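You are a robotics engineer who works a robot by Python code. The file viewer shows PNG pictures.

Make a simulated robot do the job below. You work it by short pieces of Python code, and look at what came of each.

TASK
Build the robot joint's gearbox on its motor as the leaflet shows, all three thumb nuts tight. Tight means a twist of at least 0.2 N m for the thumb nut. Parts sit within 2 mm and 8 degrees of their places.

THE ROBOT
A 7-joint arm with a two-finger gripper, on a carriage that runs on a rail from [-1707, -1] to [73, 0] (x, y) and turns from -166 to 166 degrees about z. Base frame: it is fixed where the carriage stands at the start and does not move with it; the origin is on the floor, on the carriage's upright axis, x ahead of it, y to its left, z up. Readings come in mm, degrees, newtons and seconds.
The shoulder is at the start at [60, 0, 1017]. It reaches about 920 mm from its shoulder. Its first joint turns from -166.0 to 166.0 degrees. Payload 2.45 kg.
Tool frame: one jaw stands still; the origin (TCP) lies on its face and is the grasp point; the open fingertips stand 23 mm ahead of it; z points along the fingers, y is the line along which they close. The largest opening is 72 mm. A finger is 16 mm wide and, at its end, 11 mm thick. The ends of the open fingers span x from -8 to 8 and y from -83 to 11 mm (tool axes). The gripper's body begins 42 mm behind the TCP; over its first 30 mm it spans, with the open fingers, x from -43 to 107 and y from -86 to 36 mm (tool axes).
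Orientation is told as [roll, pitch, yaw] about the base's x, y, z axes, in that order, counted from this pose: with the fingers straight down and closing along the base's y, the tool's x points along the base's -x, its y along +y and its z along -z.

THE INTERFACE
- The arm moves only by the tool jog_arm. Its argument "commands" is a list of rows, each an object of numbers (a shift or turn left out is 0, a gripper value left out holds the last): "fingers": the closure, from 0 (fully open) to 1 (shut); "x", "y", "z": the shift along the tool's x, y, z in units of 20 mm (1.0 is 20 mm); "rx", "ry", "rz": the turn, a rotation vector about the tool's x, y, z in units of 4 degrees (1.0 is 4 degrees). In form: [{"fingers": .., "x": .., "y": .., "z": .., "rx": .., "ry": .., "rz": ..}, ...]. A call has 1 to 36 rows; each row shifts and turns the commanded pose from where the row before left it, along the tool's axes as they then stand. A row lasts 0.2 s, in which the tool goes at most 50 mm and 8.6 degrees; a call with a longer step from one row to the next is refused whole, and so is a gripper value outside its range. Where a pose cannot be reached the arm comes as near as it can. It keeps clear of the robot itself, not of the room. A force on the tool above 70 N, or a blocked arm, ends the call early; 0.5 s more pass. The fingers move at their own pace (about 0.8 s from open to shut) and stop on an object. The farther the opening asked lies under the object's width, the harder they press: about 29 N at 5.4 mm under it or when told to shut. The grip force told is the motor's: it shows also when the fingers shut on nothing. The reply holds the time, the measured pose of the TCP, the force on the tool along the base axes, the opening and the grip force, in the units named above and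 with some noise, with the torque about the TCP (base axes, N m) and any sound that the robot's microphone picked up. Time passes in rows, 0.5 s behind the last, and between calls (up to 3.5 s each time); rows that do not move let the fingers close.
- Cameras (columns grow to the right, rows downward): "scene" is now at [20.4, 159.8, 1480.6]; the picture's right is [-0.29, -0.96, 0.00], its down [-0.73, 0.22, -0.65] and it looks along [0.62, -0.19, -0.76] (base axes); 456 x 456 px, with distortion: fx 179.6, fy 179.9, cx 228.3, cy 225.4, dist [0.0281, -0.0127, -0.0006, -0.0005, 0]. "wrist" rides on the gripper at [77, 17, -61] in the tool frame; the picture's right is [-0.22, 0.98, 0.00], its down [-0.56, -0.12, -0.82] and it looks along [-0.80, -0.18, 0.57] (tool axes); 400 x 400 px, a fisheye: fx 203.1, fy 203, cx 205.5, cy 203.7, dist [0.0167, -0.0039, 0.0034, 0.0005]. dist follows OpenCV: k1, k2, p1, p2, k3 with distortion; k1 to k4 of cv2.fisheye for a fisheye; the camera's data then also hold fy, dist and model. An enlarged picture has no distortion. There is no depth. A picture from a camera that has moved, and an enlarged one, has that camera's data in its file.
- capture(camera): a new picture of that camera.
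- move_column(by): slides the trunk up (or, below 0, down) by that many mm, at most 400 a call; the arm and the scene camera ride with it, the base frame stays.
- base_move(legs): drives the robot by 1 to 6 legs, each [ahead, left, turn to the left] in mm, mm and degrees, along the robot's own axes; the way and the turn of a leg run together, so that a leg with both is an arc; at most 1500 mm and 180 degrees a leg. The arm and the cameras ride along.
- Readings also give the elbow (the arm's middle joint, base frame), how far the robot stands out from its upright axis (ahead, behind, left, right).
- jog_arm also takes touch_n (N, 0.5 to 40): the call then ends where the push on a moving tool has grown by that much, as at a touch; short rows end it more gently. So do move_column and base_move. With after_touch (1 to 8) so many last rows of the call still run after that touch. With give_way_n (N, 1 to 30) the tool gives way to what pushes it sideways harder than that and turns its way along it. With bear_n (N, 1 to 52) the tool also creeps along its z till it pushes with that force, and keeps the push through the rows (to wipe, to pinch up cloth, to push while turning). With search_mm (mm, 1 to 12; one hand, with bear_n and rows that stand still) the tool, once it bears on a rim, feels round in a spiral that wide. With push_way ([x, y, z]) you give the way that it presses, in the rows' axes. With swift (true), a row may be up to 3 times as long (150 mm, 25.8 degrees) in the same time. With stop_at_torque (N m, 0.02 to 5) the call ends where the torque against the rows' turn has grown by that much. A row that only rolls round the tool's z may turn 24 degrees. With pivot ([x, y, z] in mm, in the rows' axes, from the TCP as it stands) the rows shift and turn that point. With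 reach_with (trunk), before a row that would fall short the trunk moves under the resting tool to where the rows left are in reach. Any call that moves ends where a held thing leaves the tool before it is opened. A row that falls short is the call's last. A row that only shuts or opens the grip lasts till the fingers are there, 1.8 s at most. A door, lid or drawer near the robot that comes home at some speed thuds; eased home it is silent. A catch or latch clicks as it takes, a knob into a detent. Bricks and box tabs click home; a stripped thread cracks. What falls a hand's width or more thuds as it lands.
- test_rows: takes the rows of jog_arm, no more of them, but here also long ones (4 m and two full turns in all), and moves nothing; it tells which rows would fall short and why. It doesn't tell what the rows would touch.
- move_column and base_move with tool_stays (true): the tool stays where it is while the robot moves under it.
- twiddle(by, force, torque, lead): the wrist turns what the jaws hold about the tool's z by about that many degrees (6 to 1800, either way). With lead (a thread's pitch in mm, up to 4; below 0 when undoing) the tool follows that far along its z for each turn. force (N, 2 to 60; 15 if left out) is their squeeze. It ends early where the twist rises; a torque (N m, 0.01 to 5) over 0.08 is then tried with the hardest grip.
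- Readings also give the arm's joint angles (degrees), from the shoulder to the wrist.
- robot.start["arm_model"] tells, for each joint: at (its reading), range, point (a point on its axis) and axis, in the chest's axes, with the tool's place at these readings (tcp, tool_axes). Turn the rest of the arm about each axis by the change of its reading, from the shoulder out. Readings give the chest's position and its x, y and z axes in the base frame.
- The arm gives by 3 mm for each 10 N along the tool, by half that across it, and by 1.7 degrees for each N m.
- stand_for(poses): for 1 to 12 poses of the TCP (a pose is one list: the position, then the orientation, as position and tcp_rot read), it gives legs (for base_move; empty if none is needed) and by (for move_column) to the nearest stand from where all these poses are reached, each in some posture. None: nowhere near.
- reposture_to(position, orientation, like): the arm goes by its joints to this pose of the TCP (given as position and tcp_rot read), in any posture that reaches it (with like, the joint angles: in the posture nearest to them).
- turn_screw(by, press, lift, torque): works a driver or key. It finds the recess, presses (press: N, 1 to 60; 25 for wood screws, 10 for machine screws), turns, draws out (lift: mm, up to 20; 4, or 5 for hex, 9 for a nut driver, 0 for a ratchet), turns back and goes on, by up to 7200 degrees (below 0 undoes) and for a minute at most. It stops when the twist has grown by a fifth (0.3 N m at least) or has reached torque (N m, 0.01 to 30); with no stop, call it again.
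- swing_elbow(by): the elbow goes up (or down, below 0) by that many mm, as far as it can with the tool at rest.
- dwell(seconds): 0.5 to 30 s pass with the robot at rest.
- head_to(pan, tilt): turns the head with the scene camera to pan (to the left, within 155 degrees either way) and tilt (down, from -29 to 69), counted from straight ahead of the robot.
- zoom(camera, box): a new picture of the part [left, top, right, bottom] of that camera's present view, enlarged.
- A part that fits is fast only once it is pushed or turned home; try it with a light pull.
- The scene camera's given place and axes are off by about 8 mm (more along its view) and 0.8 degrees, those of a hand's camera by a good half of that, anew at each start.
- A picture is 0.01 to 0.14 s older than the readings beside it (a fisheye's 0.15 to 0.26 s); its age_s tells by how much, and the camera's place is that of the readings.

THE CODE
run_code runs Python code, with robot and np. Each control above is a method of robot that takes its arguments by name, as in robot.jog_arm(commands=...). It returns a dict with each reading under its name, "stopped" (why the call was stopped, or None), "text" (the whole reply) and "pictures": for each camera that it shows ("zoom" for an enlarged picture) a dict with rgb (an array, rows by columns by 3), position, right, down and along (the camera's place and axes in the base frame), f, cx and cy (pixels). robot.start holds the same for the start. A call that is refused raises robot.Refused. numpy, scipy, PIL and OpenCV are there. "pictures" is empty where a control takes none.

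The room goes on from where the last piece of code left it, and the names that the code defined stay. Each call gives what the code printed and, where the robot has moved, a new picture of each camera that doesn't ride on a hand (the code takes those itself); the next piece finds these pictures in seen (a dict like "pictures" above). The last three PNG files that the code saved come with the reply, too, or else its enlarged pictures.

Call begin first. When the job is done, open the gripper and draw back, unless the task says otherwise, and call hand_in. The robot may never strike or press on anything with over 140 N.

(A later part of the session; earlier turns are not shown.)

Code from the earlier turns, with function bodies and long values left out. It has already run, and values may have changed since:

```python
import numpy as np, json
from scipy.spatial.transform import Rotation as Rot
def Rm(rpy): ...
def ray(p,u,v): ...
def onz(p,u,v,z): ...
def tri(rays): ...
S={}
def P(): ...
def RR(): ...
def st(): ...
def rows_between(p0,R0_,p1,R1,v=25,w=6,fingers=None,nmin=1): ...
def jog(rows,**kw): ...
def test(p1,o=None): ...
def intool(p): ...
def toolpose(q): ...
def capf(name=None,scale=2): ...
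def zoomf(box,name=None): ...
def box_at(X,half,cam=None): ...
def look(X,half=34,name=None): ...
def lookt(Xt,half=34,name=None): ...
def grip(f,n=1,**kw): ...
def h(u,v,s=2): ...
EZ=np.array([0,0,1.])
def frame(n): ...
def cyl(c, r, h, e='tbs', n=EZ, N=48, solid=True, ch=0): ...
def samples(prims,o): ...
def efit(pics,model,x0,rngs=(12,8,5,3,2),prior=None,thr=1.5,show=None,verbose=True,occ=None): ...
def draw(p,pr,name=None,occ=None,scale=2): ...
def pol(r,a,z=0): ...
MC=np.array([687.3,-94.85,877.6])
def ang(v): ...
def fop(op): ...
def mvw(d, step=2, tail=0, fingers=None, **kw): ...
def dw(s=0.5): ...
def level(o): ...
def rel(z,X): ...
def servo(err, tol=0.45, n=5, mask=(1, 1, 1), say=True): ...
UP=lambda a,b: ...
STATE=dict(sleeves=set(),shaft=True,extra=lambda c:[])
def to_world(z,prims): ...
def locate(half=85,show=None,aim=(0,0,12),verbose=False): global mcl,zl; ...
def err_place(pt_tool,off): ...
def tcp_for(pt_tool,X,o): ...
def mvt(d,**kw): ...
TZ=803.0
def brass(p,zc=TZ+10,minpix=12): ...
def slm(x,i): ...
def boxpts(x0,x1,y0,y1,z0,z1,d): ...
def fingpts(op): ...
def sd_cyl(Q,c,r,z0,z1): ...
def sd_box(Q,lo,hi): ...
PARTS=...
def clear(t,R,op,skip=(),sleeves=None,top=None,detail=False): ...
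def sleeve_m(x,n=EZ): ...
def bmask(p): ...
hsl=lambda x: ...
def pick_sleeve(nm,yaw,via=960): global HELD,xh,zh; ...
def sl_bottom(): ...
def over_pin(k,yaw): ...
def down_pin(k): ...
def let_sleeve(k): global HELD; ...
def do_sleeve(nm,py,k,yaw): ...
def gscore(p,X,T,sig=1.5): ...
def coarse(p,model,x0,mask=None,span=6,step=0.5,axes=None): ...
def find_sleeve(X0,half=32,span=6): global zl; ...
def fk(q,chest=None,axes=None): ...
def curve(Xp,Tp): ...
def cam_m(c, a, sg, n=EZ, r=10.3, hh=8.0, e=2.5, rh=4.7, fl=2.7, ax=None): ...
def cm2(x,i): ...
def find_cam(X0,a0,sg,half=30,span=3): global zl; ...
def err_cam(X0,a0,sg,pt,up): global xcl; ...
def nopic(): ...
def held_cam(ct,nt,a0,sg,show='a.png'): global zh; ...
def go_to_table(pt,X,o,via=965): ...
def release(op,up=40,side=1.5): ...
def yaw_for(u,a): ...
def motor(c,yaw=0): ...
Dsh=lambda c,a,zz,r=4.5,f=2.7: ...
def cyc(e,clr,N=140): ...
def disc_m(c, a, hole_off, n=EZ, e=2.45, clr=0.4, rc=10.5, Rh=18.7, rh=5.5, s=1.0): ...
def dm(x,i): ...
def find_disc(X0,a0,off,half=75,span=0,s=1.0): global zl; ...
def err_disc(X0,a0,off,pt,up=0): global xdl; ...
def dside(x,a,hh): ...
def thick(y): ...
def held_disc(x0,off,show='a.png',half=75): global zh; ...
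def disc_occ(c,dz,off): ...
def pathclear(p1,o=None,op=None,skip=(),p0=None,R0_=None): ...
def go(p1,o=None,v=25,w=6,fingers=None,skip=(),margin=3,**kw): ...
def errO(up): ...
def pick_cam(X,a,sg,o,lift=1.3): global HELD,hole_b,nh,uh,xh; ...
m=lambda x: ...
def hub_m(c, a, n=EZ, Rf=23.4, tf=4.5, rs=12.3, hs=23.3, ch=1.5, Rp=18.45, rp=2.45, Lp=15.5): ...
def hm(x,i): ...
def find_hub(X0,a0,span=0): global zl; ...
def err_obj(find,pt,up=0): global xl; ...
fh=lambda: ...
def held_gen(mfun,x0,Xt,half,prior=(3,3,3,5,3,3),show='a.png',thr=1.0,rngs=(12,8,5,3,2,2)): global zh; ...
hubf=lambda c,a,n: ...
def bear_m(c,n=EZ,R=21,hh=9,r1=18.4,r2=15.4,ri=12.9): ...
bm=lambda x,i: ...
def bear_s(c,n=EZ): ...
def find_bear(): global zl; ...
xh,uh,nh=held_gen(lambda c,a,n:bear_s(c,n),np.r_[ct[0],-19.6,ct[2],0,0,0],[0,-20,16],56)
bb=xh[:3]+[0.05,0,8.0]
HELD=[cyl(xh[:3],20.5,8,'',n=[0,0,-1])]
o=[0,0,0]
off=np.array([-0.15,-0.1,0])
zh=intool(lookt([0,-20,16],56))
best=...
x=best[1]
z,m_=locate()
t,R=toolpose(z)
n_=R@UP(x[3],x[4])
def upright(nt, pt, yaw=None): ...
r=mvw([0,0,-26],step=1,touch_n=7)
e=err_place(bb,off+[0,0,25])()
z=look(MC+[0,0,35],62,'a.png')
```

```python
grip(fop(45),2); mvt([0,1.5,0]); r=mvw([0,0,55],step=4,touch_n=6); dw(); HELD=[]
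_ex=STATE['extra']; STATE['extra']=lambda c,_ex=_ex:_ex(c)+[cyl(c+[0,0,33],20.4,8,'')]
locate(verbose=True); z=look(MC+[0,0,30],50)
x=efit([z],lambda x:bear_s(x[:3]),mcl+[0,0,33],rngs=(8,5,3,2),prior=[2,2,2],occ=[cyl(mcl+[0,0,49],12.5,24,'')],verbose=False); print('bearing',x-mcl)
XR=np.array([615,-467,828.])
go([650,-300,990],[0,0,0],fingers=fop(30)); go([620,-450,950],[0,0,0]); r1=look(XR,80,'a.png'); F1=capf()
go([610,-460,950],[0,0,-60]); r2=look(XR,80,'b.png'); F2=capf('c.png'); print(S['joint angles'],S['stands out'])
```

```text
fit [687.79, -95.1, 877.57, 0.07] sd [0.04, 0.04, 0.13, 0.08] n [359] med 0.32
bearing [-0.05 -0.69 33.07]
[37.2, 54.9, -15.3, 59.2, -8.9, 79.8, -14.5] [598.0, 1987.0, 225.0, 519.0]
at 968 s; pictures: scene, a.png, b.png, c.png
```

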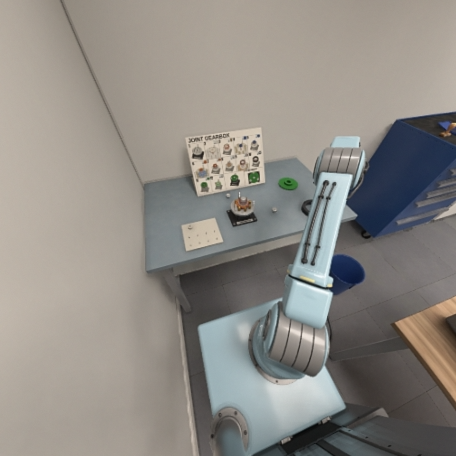

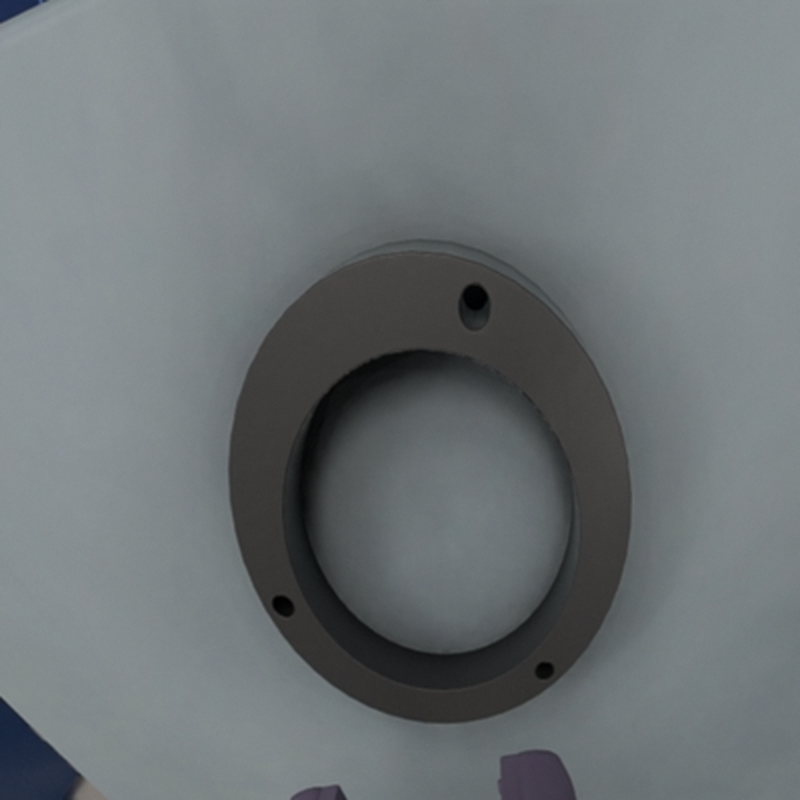

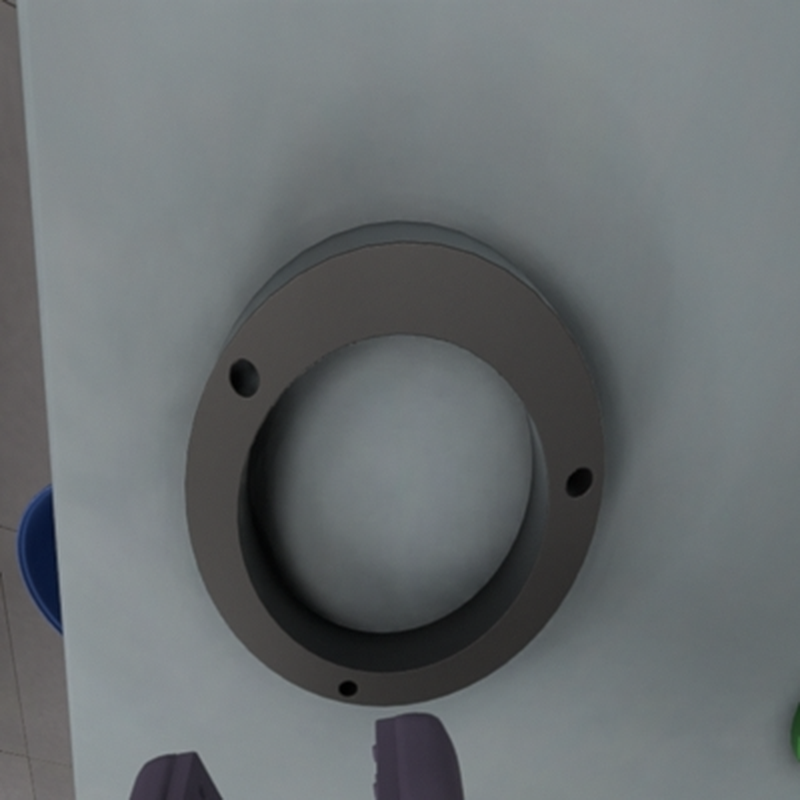

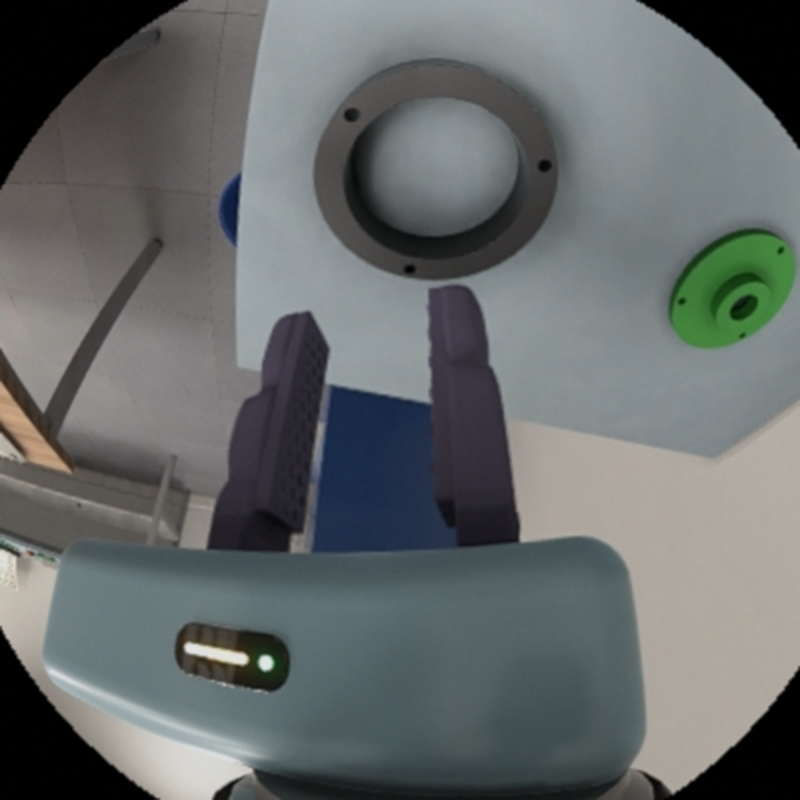

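```python
Hs=[tri([ray(r1,*h(*a)),ray(r2,*h(*b))]) for a,b in[((474,306),(244,377)),((544,670),(579,482)),((283,606),(348,688))]]
for X,e in Hs: print(X,e)
XR=np.mean([X for X,e in Hs],0); print(XR,[(np.linalg.norm(X-XR),ang(X-XR)) for X,e in Hs])
def ring_m(c,a,n=EZ,Ro=57.5,Ri=43,hh=25,rh=3.4,bottom=True):
    A,B,N=frame(n);c=np.array(c);q=cyl(c,Ro,hh,'tb' if bottom else 't',n=n,N=140);q['ri']=Ri
    pr=[q,cyl(c,Ri,0,'h',n=n,N=110)]
    if bottom: pr.append(cyl(c-N*hh,Ri,0,'h',n=n,N=110))
    for k in range(3):
        b=np.radians(a+120*k);pr.append(cyl(c+51.5*(np.cos(b)*A+np.sin(b)*B),rh,0,'h',n=n,N=28))
    return pr
rm=lambda x,i:ring_m(x[:3]+x[8:11]*(1 if i else -1),x[3],EZ,*x[4:8])
print([round(np.hypot(*(onz(r2,*h(*uv),XR[2])-XR)[:2]),1) for uv in[(400,241),(186,490),(405,334),(238,510),(380,672)]],[round(np.hypot(*(onz(r2,*h(*uv),TZ)-XR)[:2]),1) for uv in[(400,221),(380,632)]])
xr=efit([r1,r2],rm,np.r_[XR,ang(Hs[0][0]-XR),57.5,43,XR[2]-TZ,3.4,0,0,0],rngs=(10,7,5,3,2),prior=[5,5,5,5,2,2,3,1,.6,.6,.6],show='a.png')
print('cover',onz(F2,*h(743,306),TZ+16),[onz(F2,*h(*uv),TZ+6) for uv in[(780,250),(682,301),(742,336)]])
```

```text
[ 571.68 -446.38  826.19] [0.015861716515207444, 0.015861716515145768]
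[ 661.34 -440.13  826.48] [0.12095173142621773, 0.12095173142639695]
[ 622.08 -520.94  826.32] [0.11456071300919995, 0.11456071300914701]
[ 618.37 -469.15  826.33] [(np.float64(51.944791383348914), 154.00480266021373), (np.float64(51.858081339054486), 34.03029429070066), (np.float64(51.92128915607845), -85.89957099336517)]
[np.float64(58.2), np.float64(57.9), np.float64(43.7), np.float64(43.8), np.float64(43.8)] [np.float64(58.4), np.float64(42.8)]
fit [617.9, -468.75, 827.63, 153.94, 57.85, 43.46, 24.56, 3.2, 0.08, 0.13, -0.0] sd [0.08, 0.08, 0.28, 0.08, 0.09, 0.08, 0.17, 0.06, 0.03, 0.04, 0.07] n [438, 430] med 0.19
cover [ 857.61 -456.2   819.  ] [array([ 857.2 , -405.11,  809.  ]), array([ 813.44, -482.75,  809.  ]), array([ 903.19, -482.48,  809.  ])]
at 968 s; pictures: a.png
```

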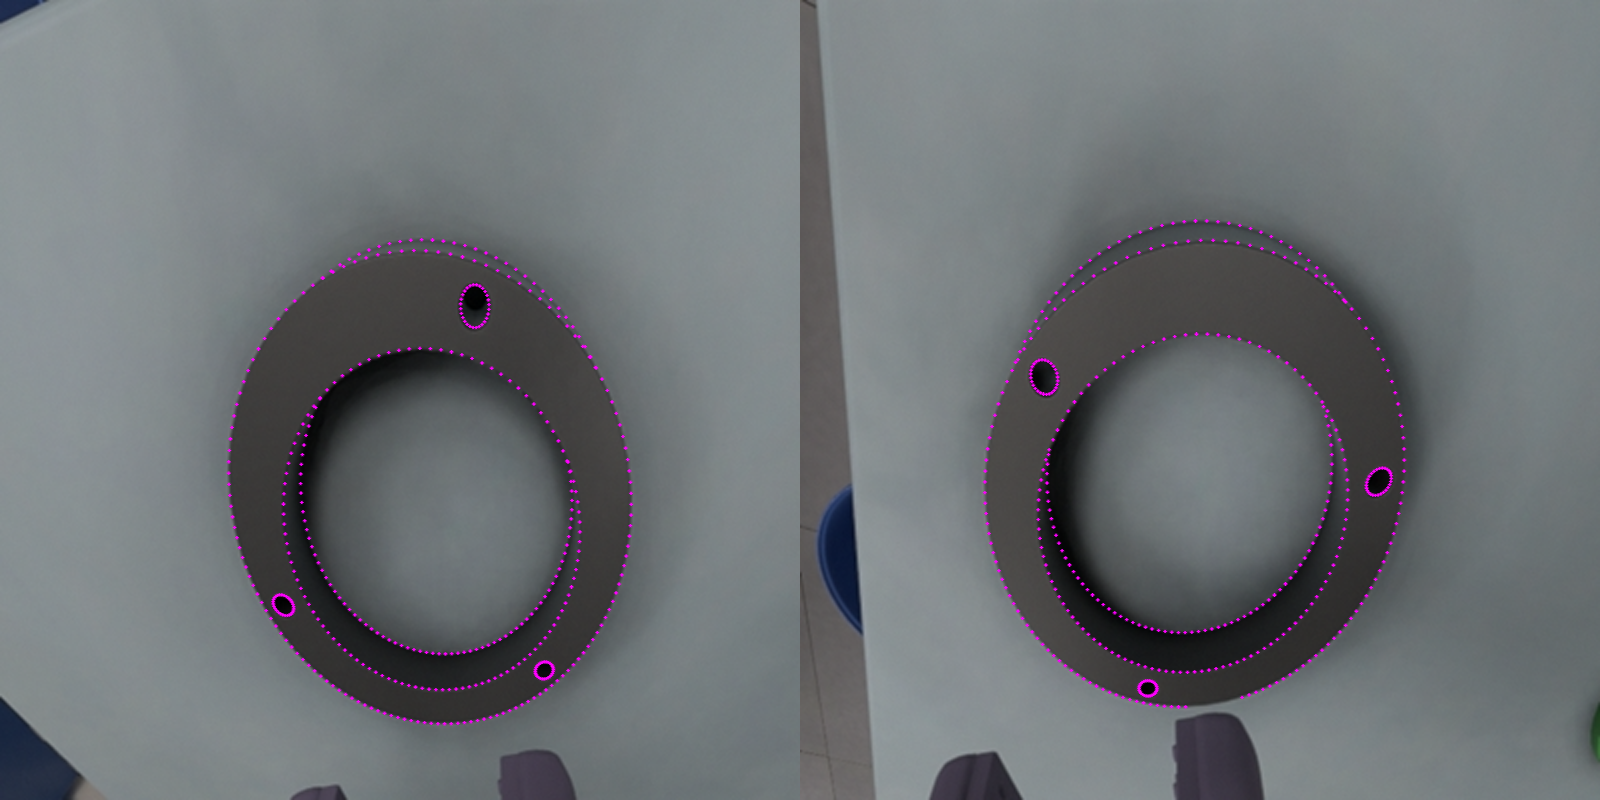

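```python
RK=dict(Ro=57.8,Ri=43.46,hh=24.6,rh=3.22)
XR=xr[:3].copy(); aR=xr[3]; o=[0,0,aR-52.5-90]; PARTS['cover']=([858,-456.7],58,18)
def wide(X): return zoomf(box_at(X,105))
def find_ring():
    global zl
    zl=wide(XR-[0,0,5]);m=lambda x:ring_m(x[:3],x[3],**RK)
    return efit([zl],m,np.r_[XR,aR],rngs=(8,5,3,2,2),prior=[5,5,3,5],verbose=False)
go(tcp_for([-0.4,-59.3,90],XR,o),o,fingers=fop(23)); go(tcp_for([-0.4,-59.3,28],XR,o),o,skip=('ring',)); level(o)
servo(err_obj(find_ring,[-0.4,-59.3,25]),tol=0.6,n=3); print(xl); draw(zl,ring_m(xl[:3],xl[3],**RK),'b.png')
r=mvw([0,0,-15.5],step=1.5,touch_n=3); dw(); print(r['stopped'])
servo(err_obj(find_ring,[-0.4,-58.0,9.5]),tol=0.6,n=2); ct=rel(zl,xl[:3]); ut=toolpose(zl)[1].T@pol(1,xl[3]); print(ct,ut)
grip(1,2); print(st()); mvw([0,0,25],step=3); dw(1.0); print(st()); PARTS.pop('ring')
A,B,N=frame([0,0,-1.]); ringf=lambda c,a,n:ring_m(c,a,n,**RK)
xh,uh,nh=held_gen(ringf,np.r_[ct+[0,1,0],np.degrees(np.arctan2(ut@B,ut@A)),0,0],ct+[10,0,8],105); print(uh,nh)
```

```text
err [ 1.07  0.72 -3.3 ]
  err [-0.42 -0.89 -0.34]
  err [-0.05  0.56  0.06]
[ 618.62 -467.84  827.78  153.93]
None
  err [ 0.35 -0.69  0.43]
  err [ 0.36 -0.53 -0.69]
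  err [-0.27  0.66  0.36]
[ -0.27 -57.3    9.14] [ 0.79  0.61 -0.  ]
t=982.9 p=[607.0, -411.1, 836.2] r=[0.0, 0.0, 11.5] F=[0.5, -0.4, 0.3] T=[0.01, -0.01, -0.03] op=14.0 gf=28.5 stop=None
t=986.0 p=[605.8, -409.2, 860.9] r=[-0.3, 0.2, 11.7] F=[0.3, 0.0, -3.8] T=[0.2, 0.03, 0.02] op=14.0 gf=29.0 stop=None
fit [-0.51, -57.11, 9.21, 142.68, -0.05, -0.14] sd [0.06, 0.13, 0.17, 0.12, 0.13, 0.13] n [269] med 0.14
[ 0.8   0.61 -0.  ] [-0. -0. -1.]
at 986 s; pictures: scene, b.png, a.png
```

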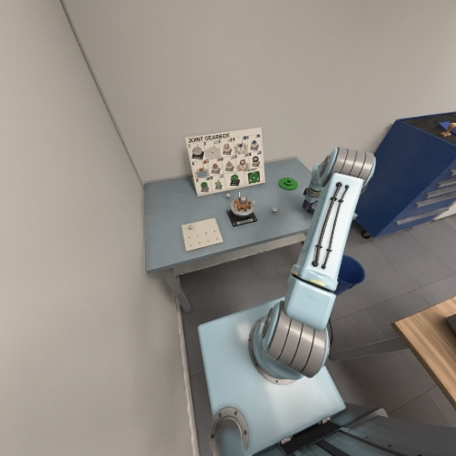

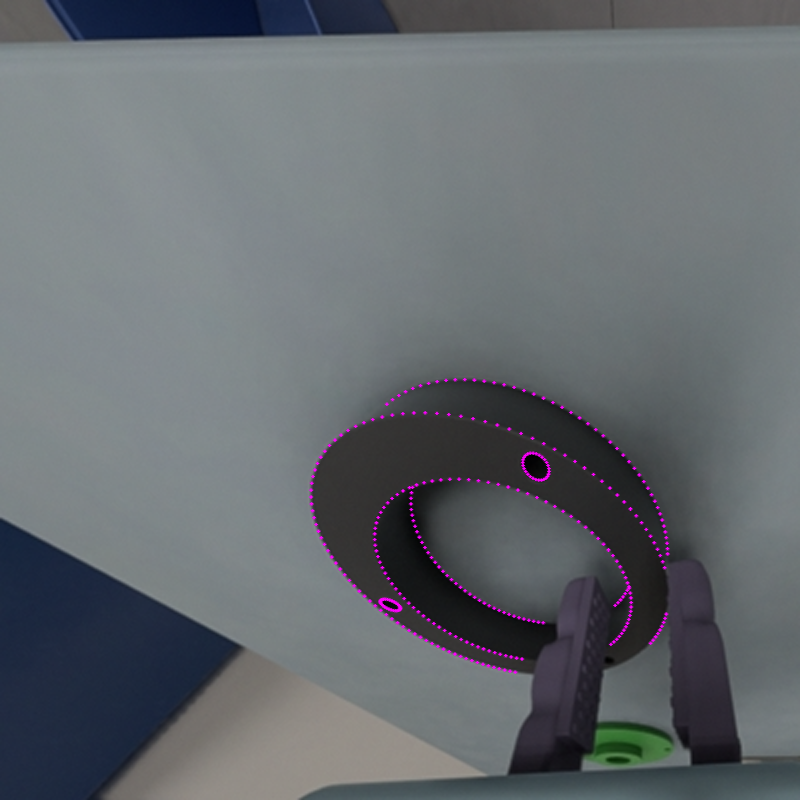

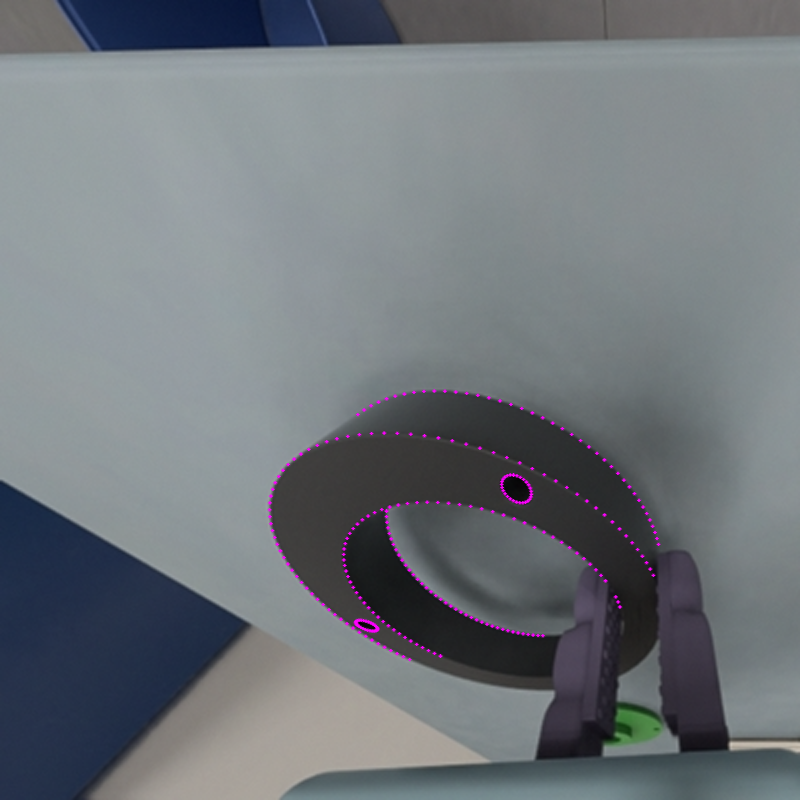

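```python
def ring_held():
    global xh,uh,nh,HELD,rb
    pics=[intool(lookt(X,55)) for X in([38,-35,14],[20,-95,14],[-35,-45,14])]
    m=lambda x:ring_m(x[:3],x[3],UP(x[4],x[5]),**RK)
    xh=efit(pics,m,xh,rngs=(8,5,3,2,2),prior=[3,3,3,5,3,3],thr=1.0)
    A,B,nh=frame(UP(xh[4],xh[5]));uh=np.cos(np.radians(xh[3]))*A+np.sin(np.radians(xh[3]))*B
    q=cyl(xh[:3],58.3,24.9,'',n=nh);q['ri']=43;HELD=[q];rb=xh[:3]-nh*RK['hh']
ring_held(); yw=yaw_for(uh,120); o=[0,0,yw]; print(yw,rb)
go([606,-409,1000],v=12); go(tcp_for(rb,MC+[0,0,85],o),o,v=15,w=3); go(tcp_for(rb,MC+[0,0,60],o),o,v=6); level(o); print(st())
ring_held()
def locate2(pts,half=55,show=None,extra=None):
    global zl,mcl
    pics=[look(MC+X,half) for X in pts];zl=pics[0];occ=to_world(zl,HELD)
    x=efit(pics,lambda x:motor(x[:3],x[3])+(extra(x[:3]) if extra else []),list(MC)+[0],rngs=(12,8,5,3,2,2),prior=[3,3,3,.2],occ=occ,show=show,verbose=bool(show))
    mcl=x[:3];return zl,x
hubtop=lambda c:[cyl(c+[-0.1,-0.3,48.85],11,1.5,'t')]
LP=[pol(48,125,15),pol(45,185,10),np.array([0,0,45.])]
locate2(LP,show='a.png',extra=hubtop)
```

```text
fit [-0.53, -56.89, 9.05, 142.64, -0.23, -0.18] sd [0.02, 0.05, 0.07, 0.05, 0.04, 0.05] n [127, 168, 24] med 0.2
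-22.63532256991303 [ -0.43 -56.82  33.65]
t=1000.1 p=[707.6, -41.8, 972.5] r=[-0.2, 0.5, -23.0] F=[0.2, 0.3, -2.2] T=[0.18, -0.06, 0.0] op=14.0 gf=28.9 stop=None
fit [-0.62, -56.87, 9.12, 142.68, -0.24, -0.26] sd [0.03, 0.06, 0.08, 0.06, 0.04, 0.05] n [127, 168, 24] med 0.27
fit [687.5, -95.23, 877.96, -0.05] sd [0.02, 0.06, 0.1, 0.04] n [106, 124, 115] med 0.29
at 1000 s; pictures: scene, a.png
```

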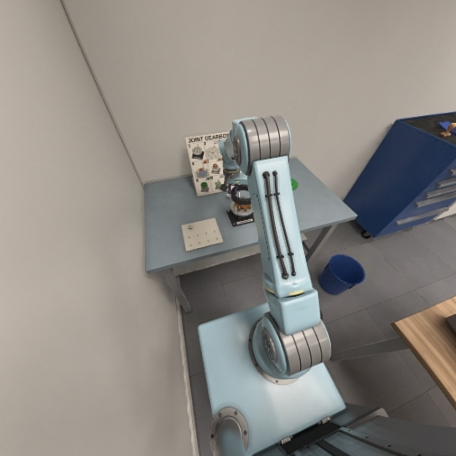

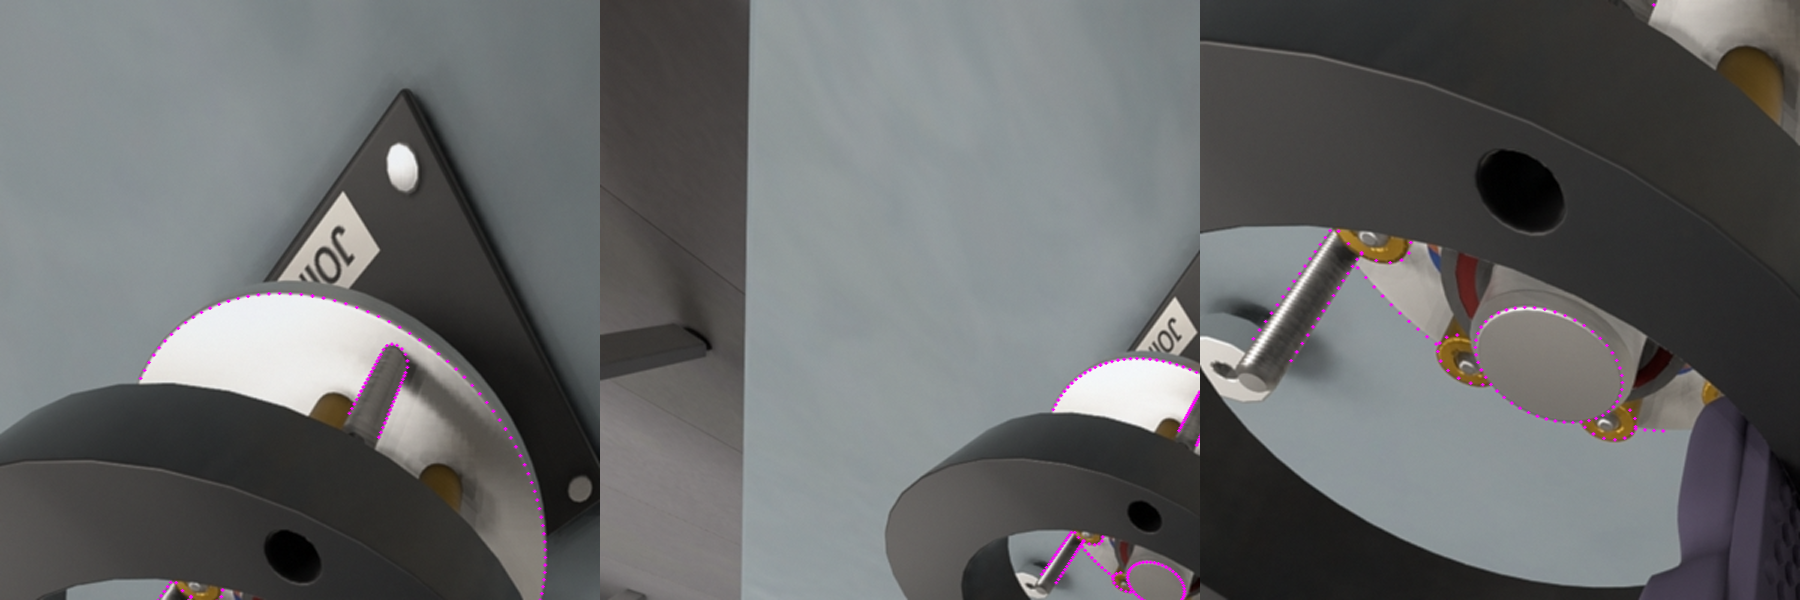

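```python
LP=[pol(48,125,15),np.array([0,0,45.])]
def state6(pt,u,n,a_t,off):
    z,x=locate2(LP,extra=hubtop);t,R=toolpose(z)
    e=x[:3]+off-(t+R@pt);n_=R@n;da=(a_t+x[3]-ang(R@u)+180)%360-180
    return e,np.degrees(np.cross(n_,EZ)),da
def servo6(pt,u,n,a_t,off,tol=0.4,it=5,rtol=0.25):
    for i in range(it+1):
        e,tl,da=state6(pt,u,n,a_t,off);print('  e',e,'tilt',tl[:2],'da',round(da,2))
        rv=np.array([tl[0],tl[1],da]);need=np.abs(rv).max()>rtol
        if (np.linalg.norm(e[:2])<tol and abs(e[2])<0.9 and not need) or i==it: return e,rv
        R=RR();R1=Rot.from_rotvec(np.radians(rv*(0.8 if need else 0))).as_matrix()@R
        jog(rows_between([0,0,0],R,R@pt-R1@pt+e*(1 if i<2 else 0.65),R1,v=3,w=1));dw()
servo6(rb,uh,nh,120,np.array([0,0,54.]),tol=0.7,it=2)
servo6(rb,uh,nh,120,np.array([0,0,48.]),tol=0.35,it=5); print(st())
locate2(LP,extra=hubtop,show='a.png');
```

```text
e [ 1.32  0.25 -6.45] tilt [-0.21 -0.65] da 0.36
  e [0.1  0.14 0.11] tilt [-0.31 -0.04] da -0.15
  e [0.09 0.14 0.03] tilt [-0.31 -0.04] da -0.15
  e [ 0.1   0.12 -5.98] tilt [-0.31 -0.04] da -0.15
  e [-0.39 -0.13  0.04] tilt [0.23 0.18] da 0.2
  e [ 0.32 -0.53  0.01] tilt [0.26 0.14] da 0.23
  e [0.38 0.3  0.  ] tilt [0.28 0.11] da 0.2
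  e [-0.19 -0.1   0.15] tilt [-0.09 -0.37] da -0.26
  e [0.1  0.22 0.2 ] tilt [-0.09  0.11] da 0.07
t=1007.9 p=[710.1, -42.4, 959.7] r=[0.0, -0.3, -22.8] F=[0.4, -0.6, -3.9] T=[0.11, -0.07, -0.03] op=14.0 gf=29.1 stop=None
fit [687.95, -95.38, 877.97, -0.1] sd [0.03, 0.06, 0.08, 0.04] n [104, 119] med 0.37
at 1008 s; pictures: scene, a.png
```

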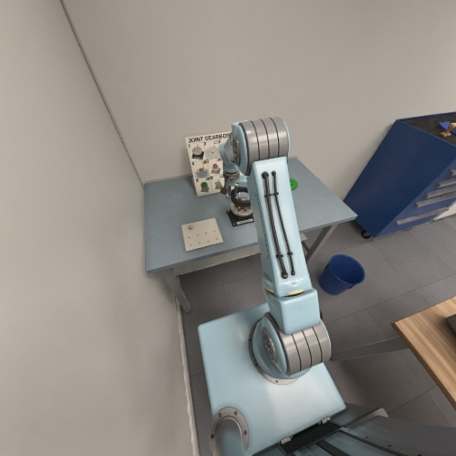

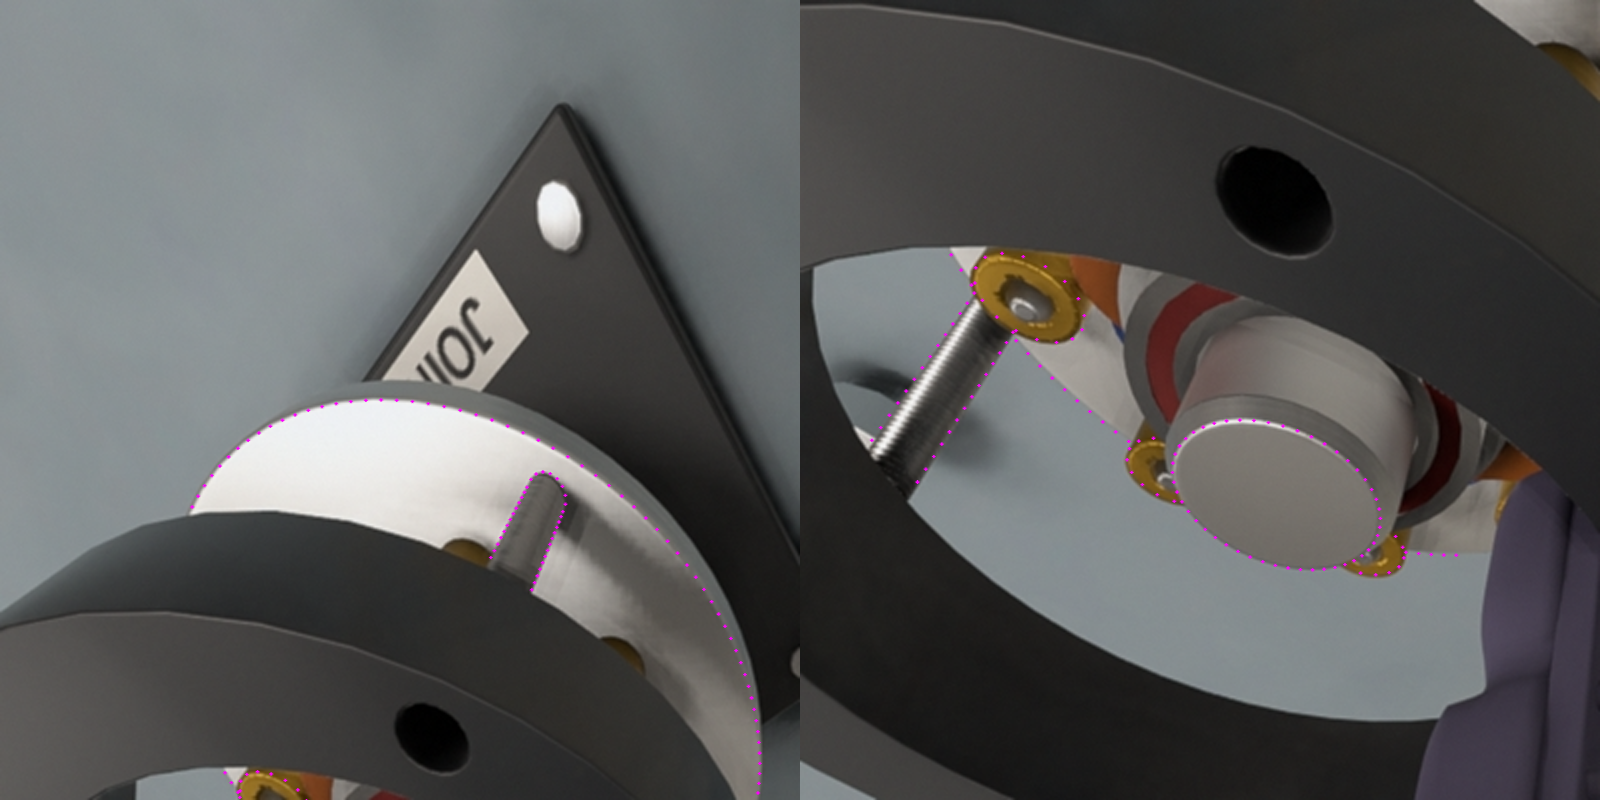

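```python
r=mvw([0,0,-20],step=1,touch_n=4); dw(); print(bool(r['stopped']),state6(rb,uh,nh,120,np.zeros(3)),st())
locate2(LP,extra=hubtop,show='a.png');
```

```text
False (array([ -0.04,  -0.25, -28.15]), array([-0.05,  0.07,  0.  ]), np.float64(0.08205488110607462)) t=1012.7 p=[709.3, -41.7, 939.0] r=[0.0, -0.3, -22.8] F=[-0.9, 0.0, -3.5] T=[0.16, -0.01, 0.02] op=14.0 gf=29.0 stop=None
fit [687.65, -94.96, 877.46, -0.07] sd [0.03, 0.06, 0.08, 0.07] n [72, 88] med 0.37
at 1013 s; pictures: scene, a.png
```

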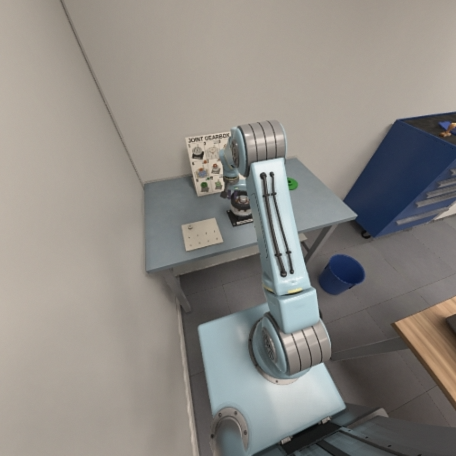

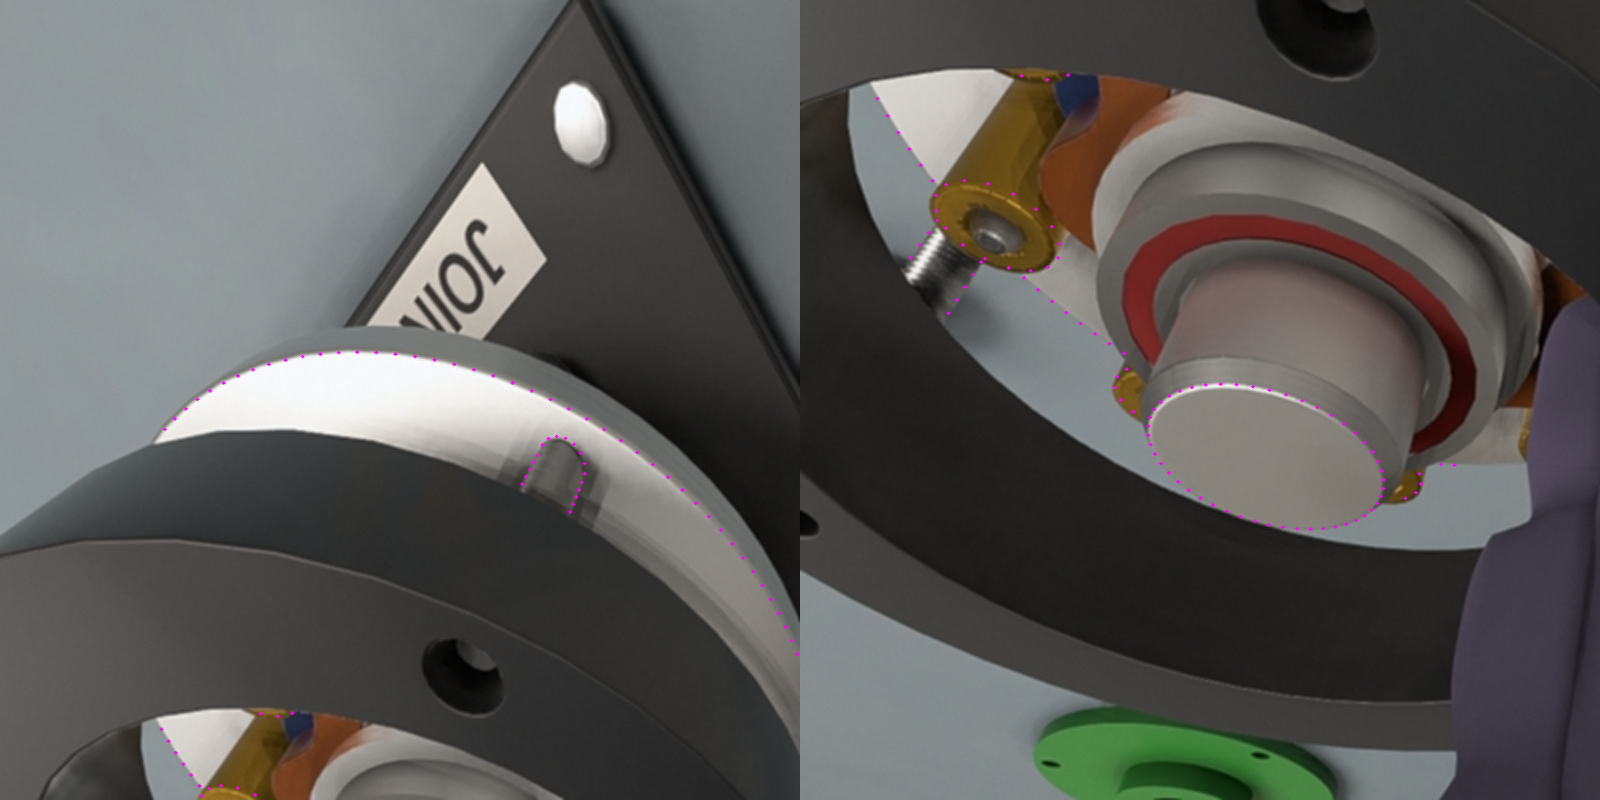

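```python
r=mvw([0,0,-20],step=1,touch_n=4); dw(); print(bool(r['stopped']),state6(rb,uh,nh,120,np.zeros(3)),st())
if P()[2]<921.5:
    r=grip(fop(18),3); print(r['text'][:60],[l for l in r['text'].split('\n') if 'sound' in l],st())
    mvt([0,1.5,0]); r=mvw([0,0,60],step=3,touch_n=6); dw(); print(r['stopped'])
    go([690,-80,1000],[0,0,-10]); HELD=[]
    z=look(MC+[0,0,25],85)
    x=efit([z],lambda x:ring_m(x[:3],x[3],[x[4]/57.3,x[5]/57.3,1],bottom=False,**RK)[:2],np.r_[MC+[0,0,24.6],0,0,0],rngs=(10,6,3,2),prior=[3,3,5,1,3,3],show='a.png'); print(x[:3]-MC)
```

```text
False (array([-0.42,  0.32, -7.94]), array([-0.05,  0.07,  0.  ]), np.float64(0.0017278323956020358)) t=1017.6 p=[709.8, -42.0, 920.1] r=[0.0, -0.3, -22.8] F=[0.1, 0.2, -2.5] T=[0.18, -0.07, 0.0] op=14.0 gf=29.1 stop=None
t: 1018.4
position: [709.9, -42.0, 920.2]
tcp_rot: [0.0, -0. [] t=1018.4 p=[709.9, -42.0, 920.2] r=[0.0, -0.3, -22.8] F=[0.5, -0.3, 0.2] T=[-0.02, 0.01, -0.01] op=17.9 gf=0.0 stop=None
None
fit [687.84, -95.69, 902.63, -0.0, 0.41, 0.06] sd [0.05, 0.05, 0.14, 1.4, 0.18, 0.18] n [235] med 0.11
[ 0.54 -0.84 25.03]
at 1025 s; pictures: scene, a.png
```

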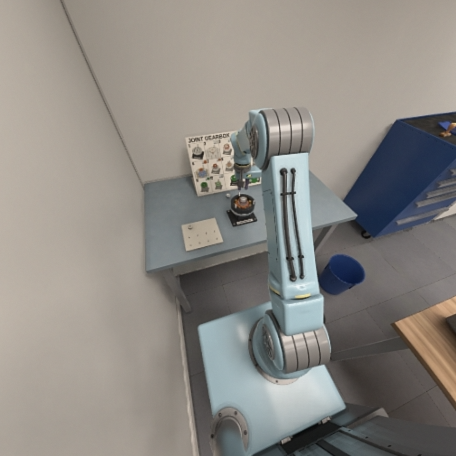

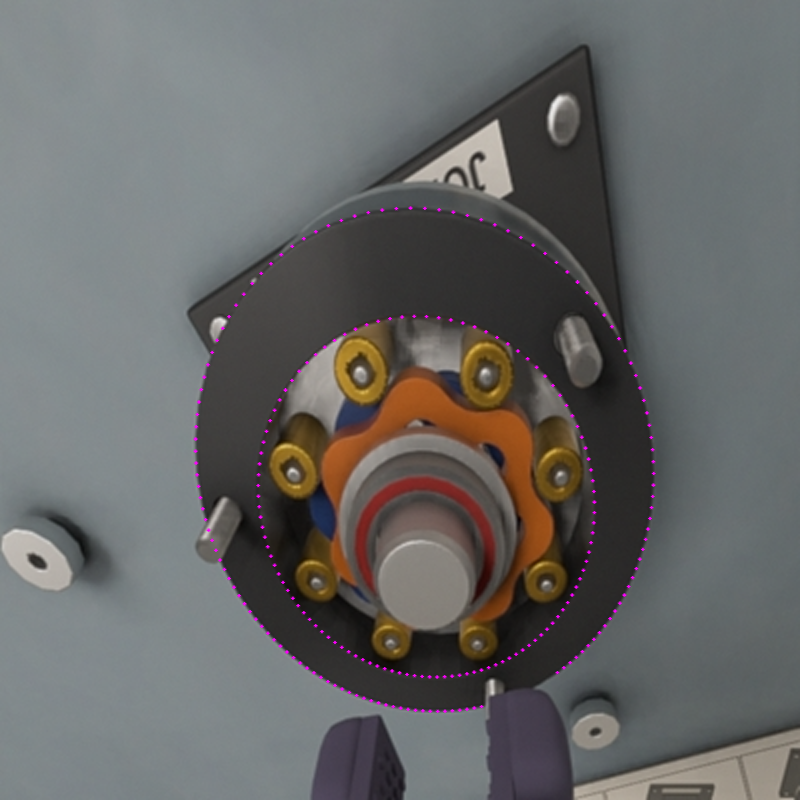

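```python
PARTS['ringon']=(list(MC[:2]),57.9,MC[2]+25-TZ)
XC=np.array([858,-456.7,809.]); az=ang(XC[:2]-[131,0]); u=pol(1,az); print(az)
for pit in(-22,-26,-30):
    o=[0,pit,az]; t=tcp_for([7,0,20.5],XC-42*u,o); print(pit,t,test(t,o),clear(t,Rm(o),0,skip=('cover',)))
o=[0,-26,az]; t=tcp_for([7,0,20.5],XC-42*u,o)
go([700,-250,1000],[0,-10,-20],fingers=fop(50)); go(t-75*u+[0,0,70],o); print(st(),S['joint angles']); g1=look(XC,55,'a.png')
```

```text
-32.13695918506705
-22 [ 821.43 -433.73  830.63] would fall short: row 7 (row 7: the arm is stretched; short by 25.0 mm and 2.0 degrees; no clear posture reaches the last pose from here; it does with the tool turned by [-16.0, -25.0, 0.0] degrees about the base axes; with reach_with the robot looks for a place from which the rows are in reach) {'f': (79.3, 'leaflet'), 'b': (25.4, 'table')}
-26 [ 820.15 -432.92  830.49] would fall short: row 7 (row 7: the arm is stretched; short by 4.0 mm and 0.0 degrees; the last pose is in reach with the trunk moved by -50.0 mm; with reach_with the robot looks for a place from which the rows are in reach) {'f': (79.5, 'leaflet'), 'b': (17.0, 'table')}
-30 [ 818.89 -432.13  830.25] every row is in reach {'f': (79.4, 'leaflet'), 'b': (8.6, 'table')}
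t=1036.1 p=[755.4, -393.4, 899.7] r=[0.3, -25.9, -32.1] F=[0.1, 0.1, -0.1] T=[0.0, 0.0, 0.0] op=50.0 gf=0.1 stop=None [29.8, 58.0, -5.2, 64.1, -1.3, 37.4, -15.1]
at 1036 s; pictures: scene, a.png
```

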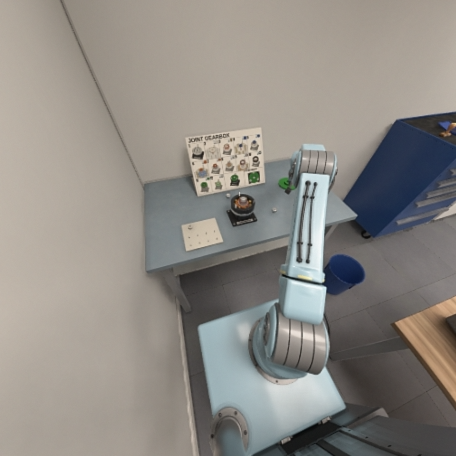

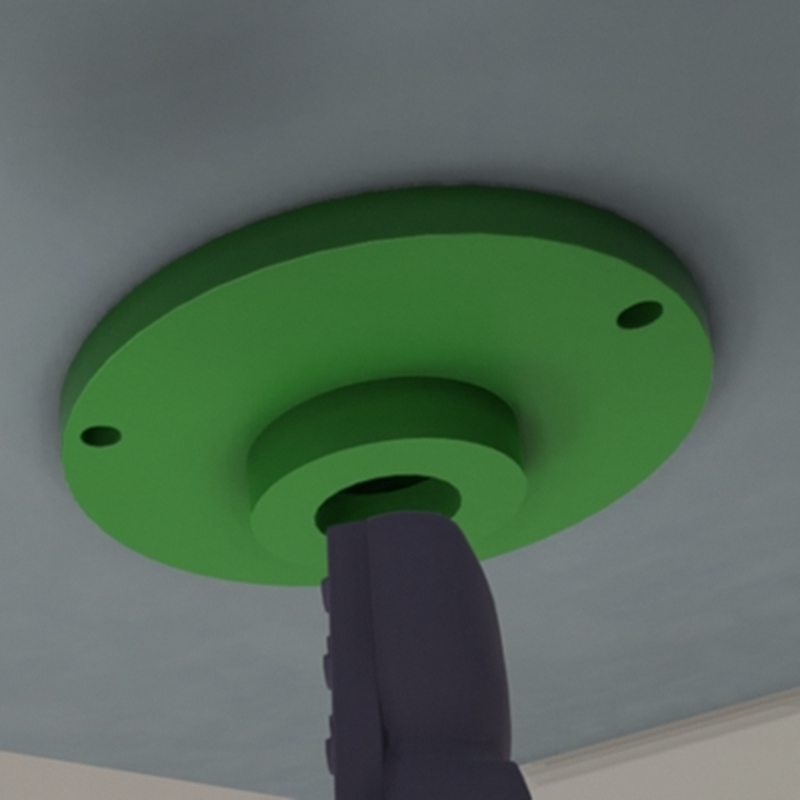

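```python
def cover_m(c,a,n=EZ,Ro=57.8,tf=6,rb=24.5,hb=10,ri=13.2,rh=3.25):
    # c: centre of the flange's top
    A,B,N=frame(n);c=np.array(c)
    pr=[cyl(c,Ro,tf,'tb',n=n,N=140),cyl(c+N*hb,rb,hb,'tbs',n=n,N=72),cyl(c+N*hb,ri,0,'h',n=n,N=48)]
    for k in range(3):
        b=np.radians(a+120*k);pr.append(cyl(c+51.5*(np.cos(b)*A+np.sin(b)*B),rh,0,'h',n=n,N=28))
    return pr
cm=lambda x:cover_m(x[:3],x[3],EZ,*x[4:10])
x0=np.r_[XC,90.3,57.8,6,24.5,10,13.2,3.25]; x0=coarse(g1,cm,x0,span=5)
xcv=efit([g1],cm,x0,rngs=(12,8,5,3,2,2),prior=[5,5,3,5,1,2,2,3,1,.5],show='a.png')
XC=xcv[:3].copy(); XC[2]=809
for pit in(-26,-28):
    o=[0,pit,az]; t=tcp_for([7,0,20.5],XC-48*u,o); print(pit,t,test(t,o)[:90],test(t+[0,0,10],o)[:90],test(t-[0,0,4],o)[:90])
```

```text
fit [856.91, -455.79, 809.88, 90.71, 57.7, 7.52, 24.84, 11.18, 13.18, 3.27] sd [0.2, 0.14, 0.14, 0.1, 0.08, 0.06, 0.06, 0.07, 0.1, 0.05] n [363] med 0.22
-26 [ 813.98 -428.82  830.49] every row is in reach every row is in reach every row is in reach
-28 [ 813.35 -428.42  830.39] every row is in reach every row is in reach every row is in reach
at 1036 s; pictures: scene, a.png
```

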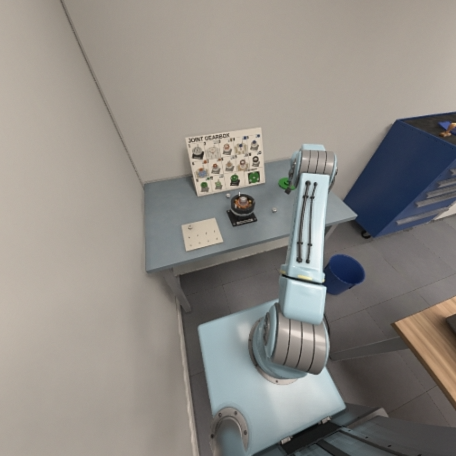

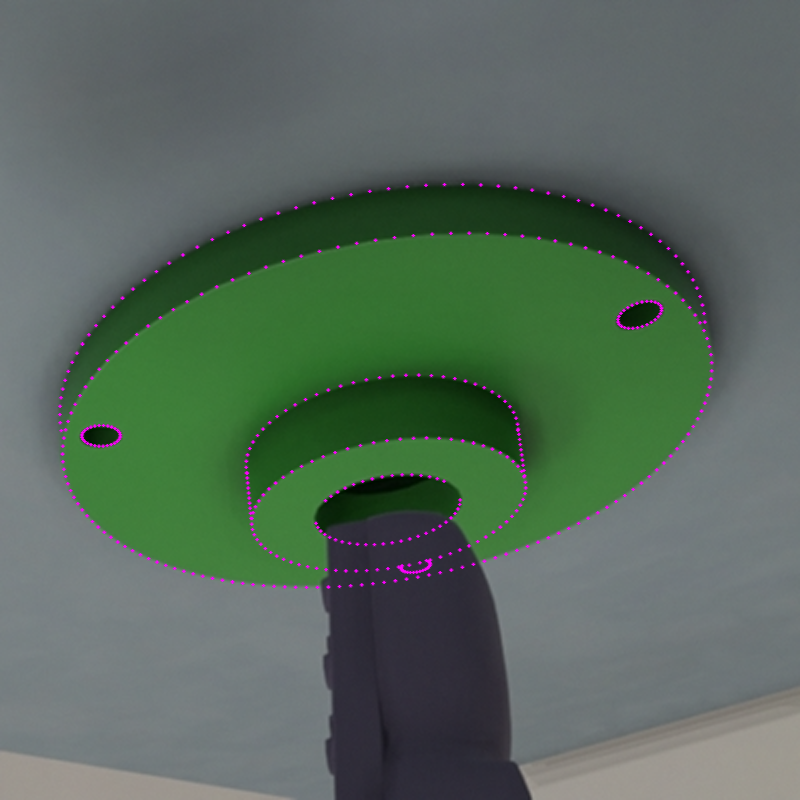

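```python
VK=dict(Ro=57.7,tf=7.5,rb=24.85,hb=11.2,ri=13.2,rh=3.27)
XC=xcv[:3].copy(); o=[0,-28,az]; t=tcp_for([7,-1.5,20.5],XC-47*u,o)
go(t+[0,0,25]-10*u,o,fingers=fop(4),skip=('cover',)); go(t+[0,0,7],o,skip=('cover',)); print(st(),S['joint angles'])
r=mvw([0,0,-12],step=1,touch_n=3); dw(); print(bool(r['stopped']),st())
dn=(RR().T@-EZ).tolist()
r=jog([dict(x=0)]*5+rows_between([0,0,0],RR(),-40*u,RR(),v=4),bear_n=8,push_way=dn); print(r['stopped'],st())
dw(); z=look(XC-40*u,80,'a.png')
```

```text
t=1041.6 p=[814.1, -426.9, 838.5] r=[-0.1, -28.0, -31.8] F=[-0.2, 0.4, -0.3] T=[0.01, 0.0, 0.03] op=3.1 gf=0.2 stop=None [30.2, 77.0, -7.1, 33.1, -4.1, 49.1, -16.1]
True t=1044.6 p=[815.4, -427.0, 832.0] r=[-0.1, -28.0, -31.8] F=[-0.2, 0.1, 0.5] T=[-0.01, 0.02, 0.02] op=3.1 gf=0.1 stop=None
None t=1048.3 p=[780.6, -407.0, 831.4] r=[-0.3, -28.4, -31.6] F=[0.5, 0.4, 4.1] T=[-0.02, 0.0, -0.01] op=3.5 gf=0.0 stop=None
at 1049 s; pictures: scene, a.png
```

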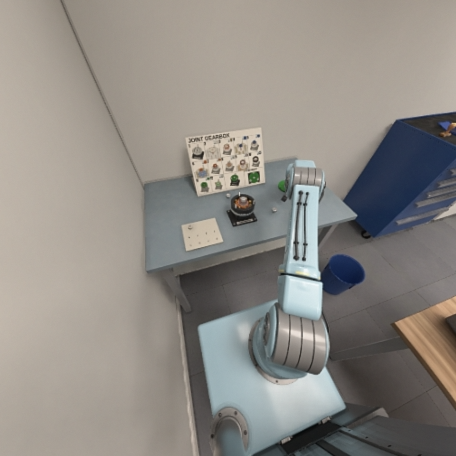

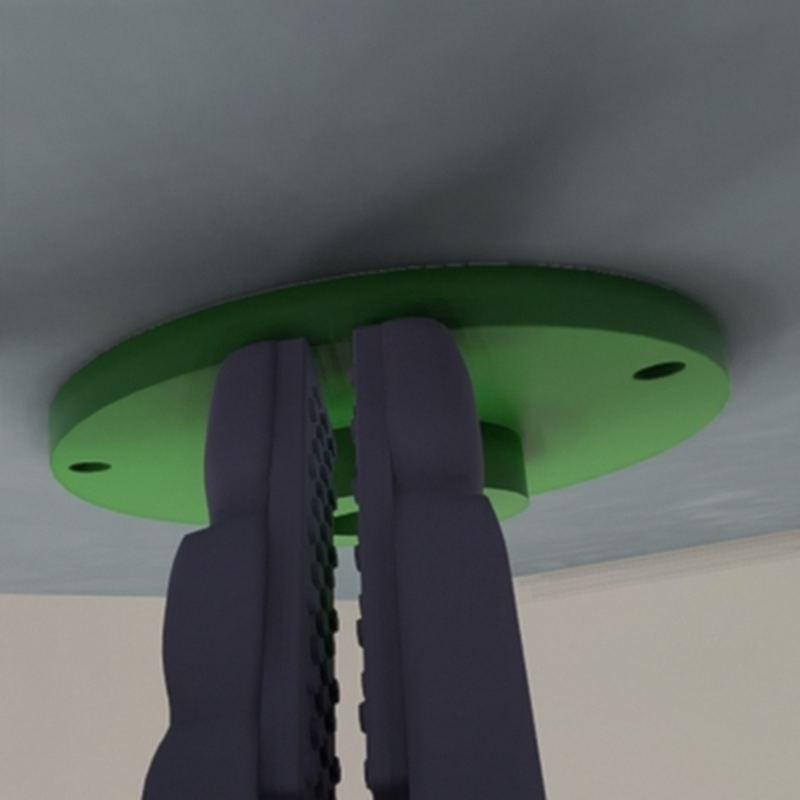

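```python
mvw([0,0,30],step=4,fingers=fop(58)); dw()
def find_cover(X0,a0,span=0,half=90,da=0):
    global zl
    zl=look(np.array(X0),half);m=lambda x:cover_m(x[:3],x[3],**VK);x0=np.r_[X0,a0]
    if span: x0=coarse(zl,lambda x:m(x)[:3],x0,span=span,step=1.0 if span>6 else 0.5)
    if da: x0[3]=max(a0+np.arange(-da,da,0.5),key=lambda a:gscore(zl,*samples(cover_m(x0[:3],a,**VK)[3:],zl['position'])[:2],2.0))
    return efit([zl],m,x0,rngs=(8,5,3,2,2),prior=[5,5,3,5],verbose=False)
x=find_cover(XC-30*u,90.7,span=14,da=20); print(x,(x[:3]-XC)@u); draw(zl,cover_m(x[:3],x[3],**VK),'a.png');
```

```text
[ 832.94 -441.34  809.8    92.39] -27.984682010873012
at 1051 s; pictures: scene, a.png
```

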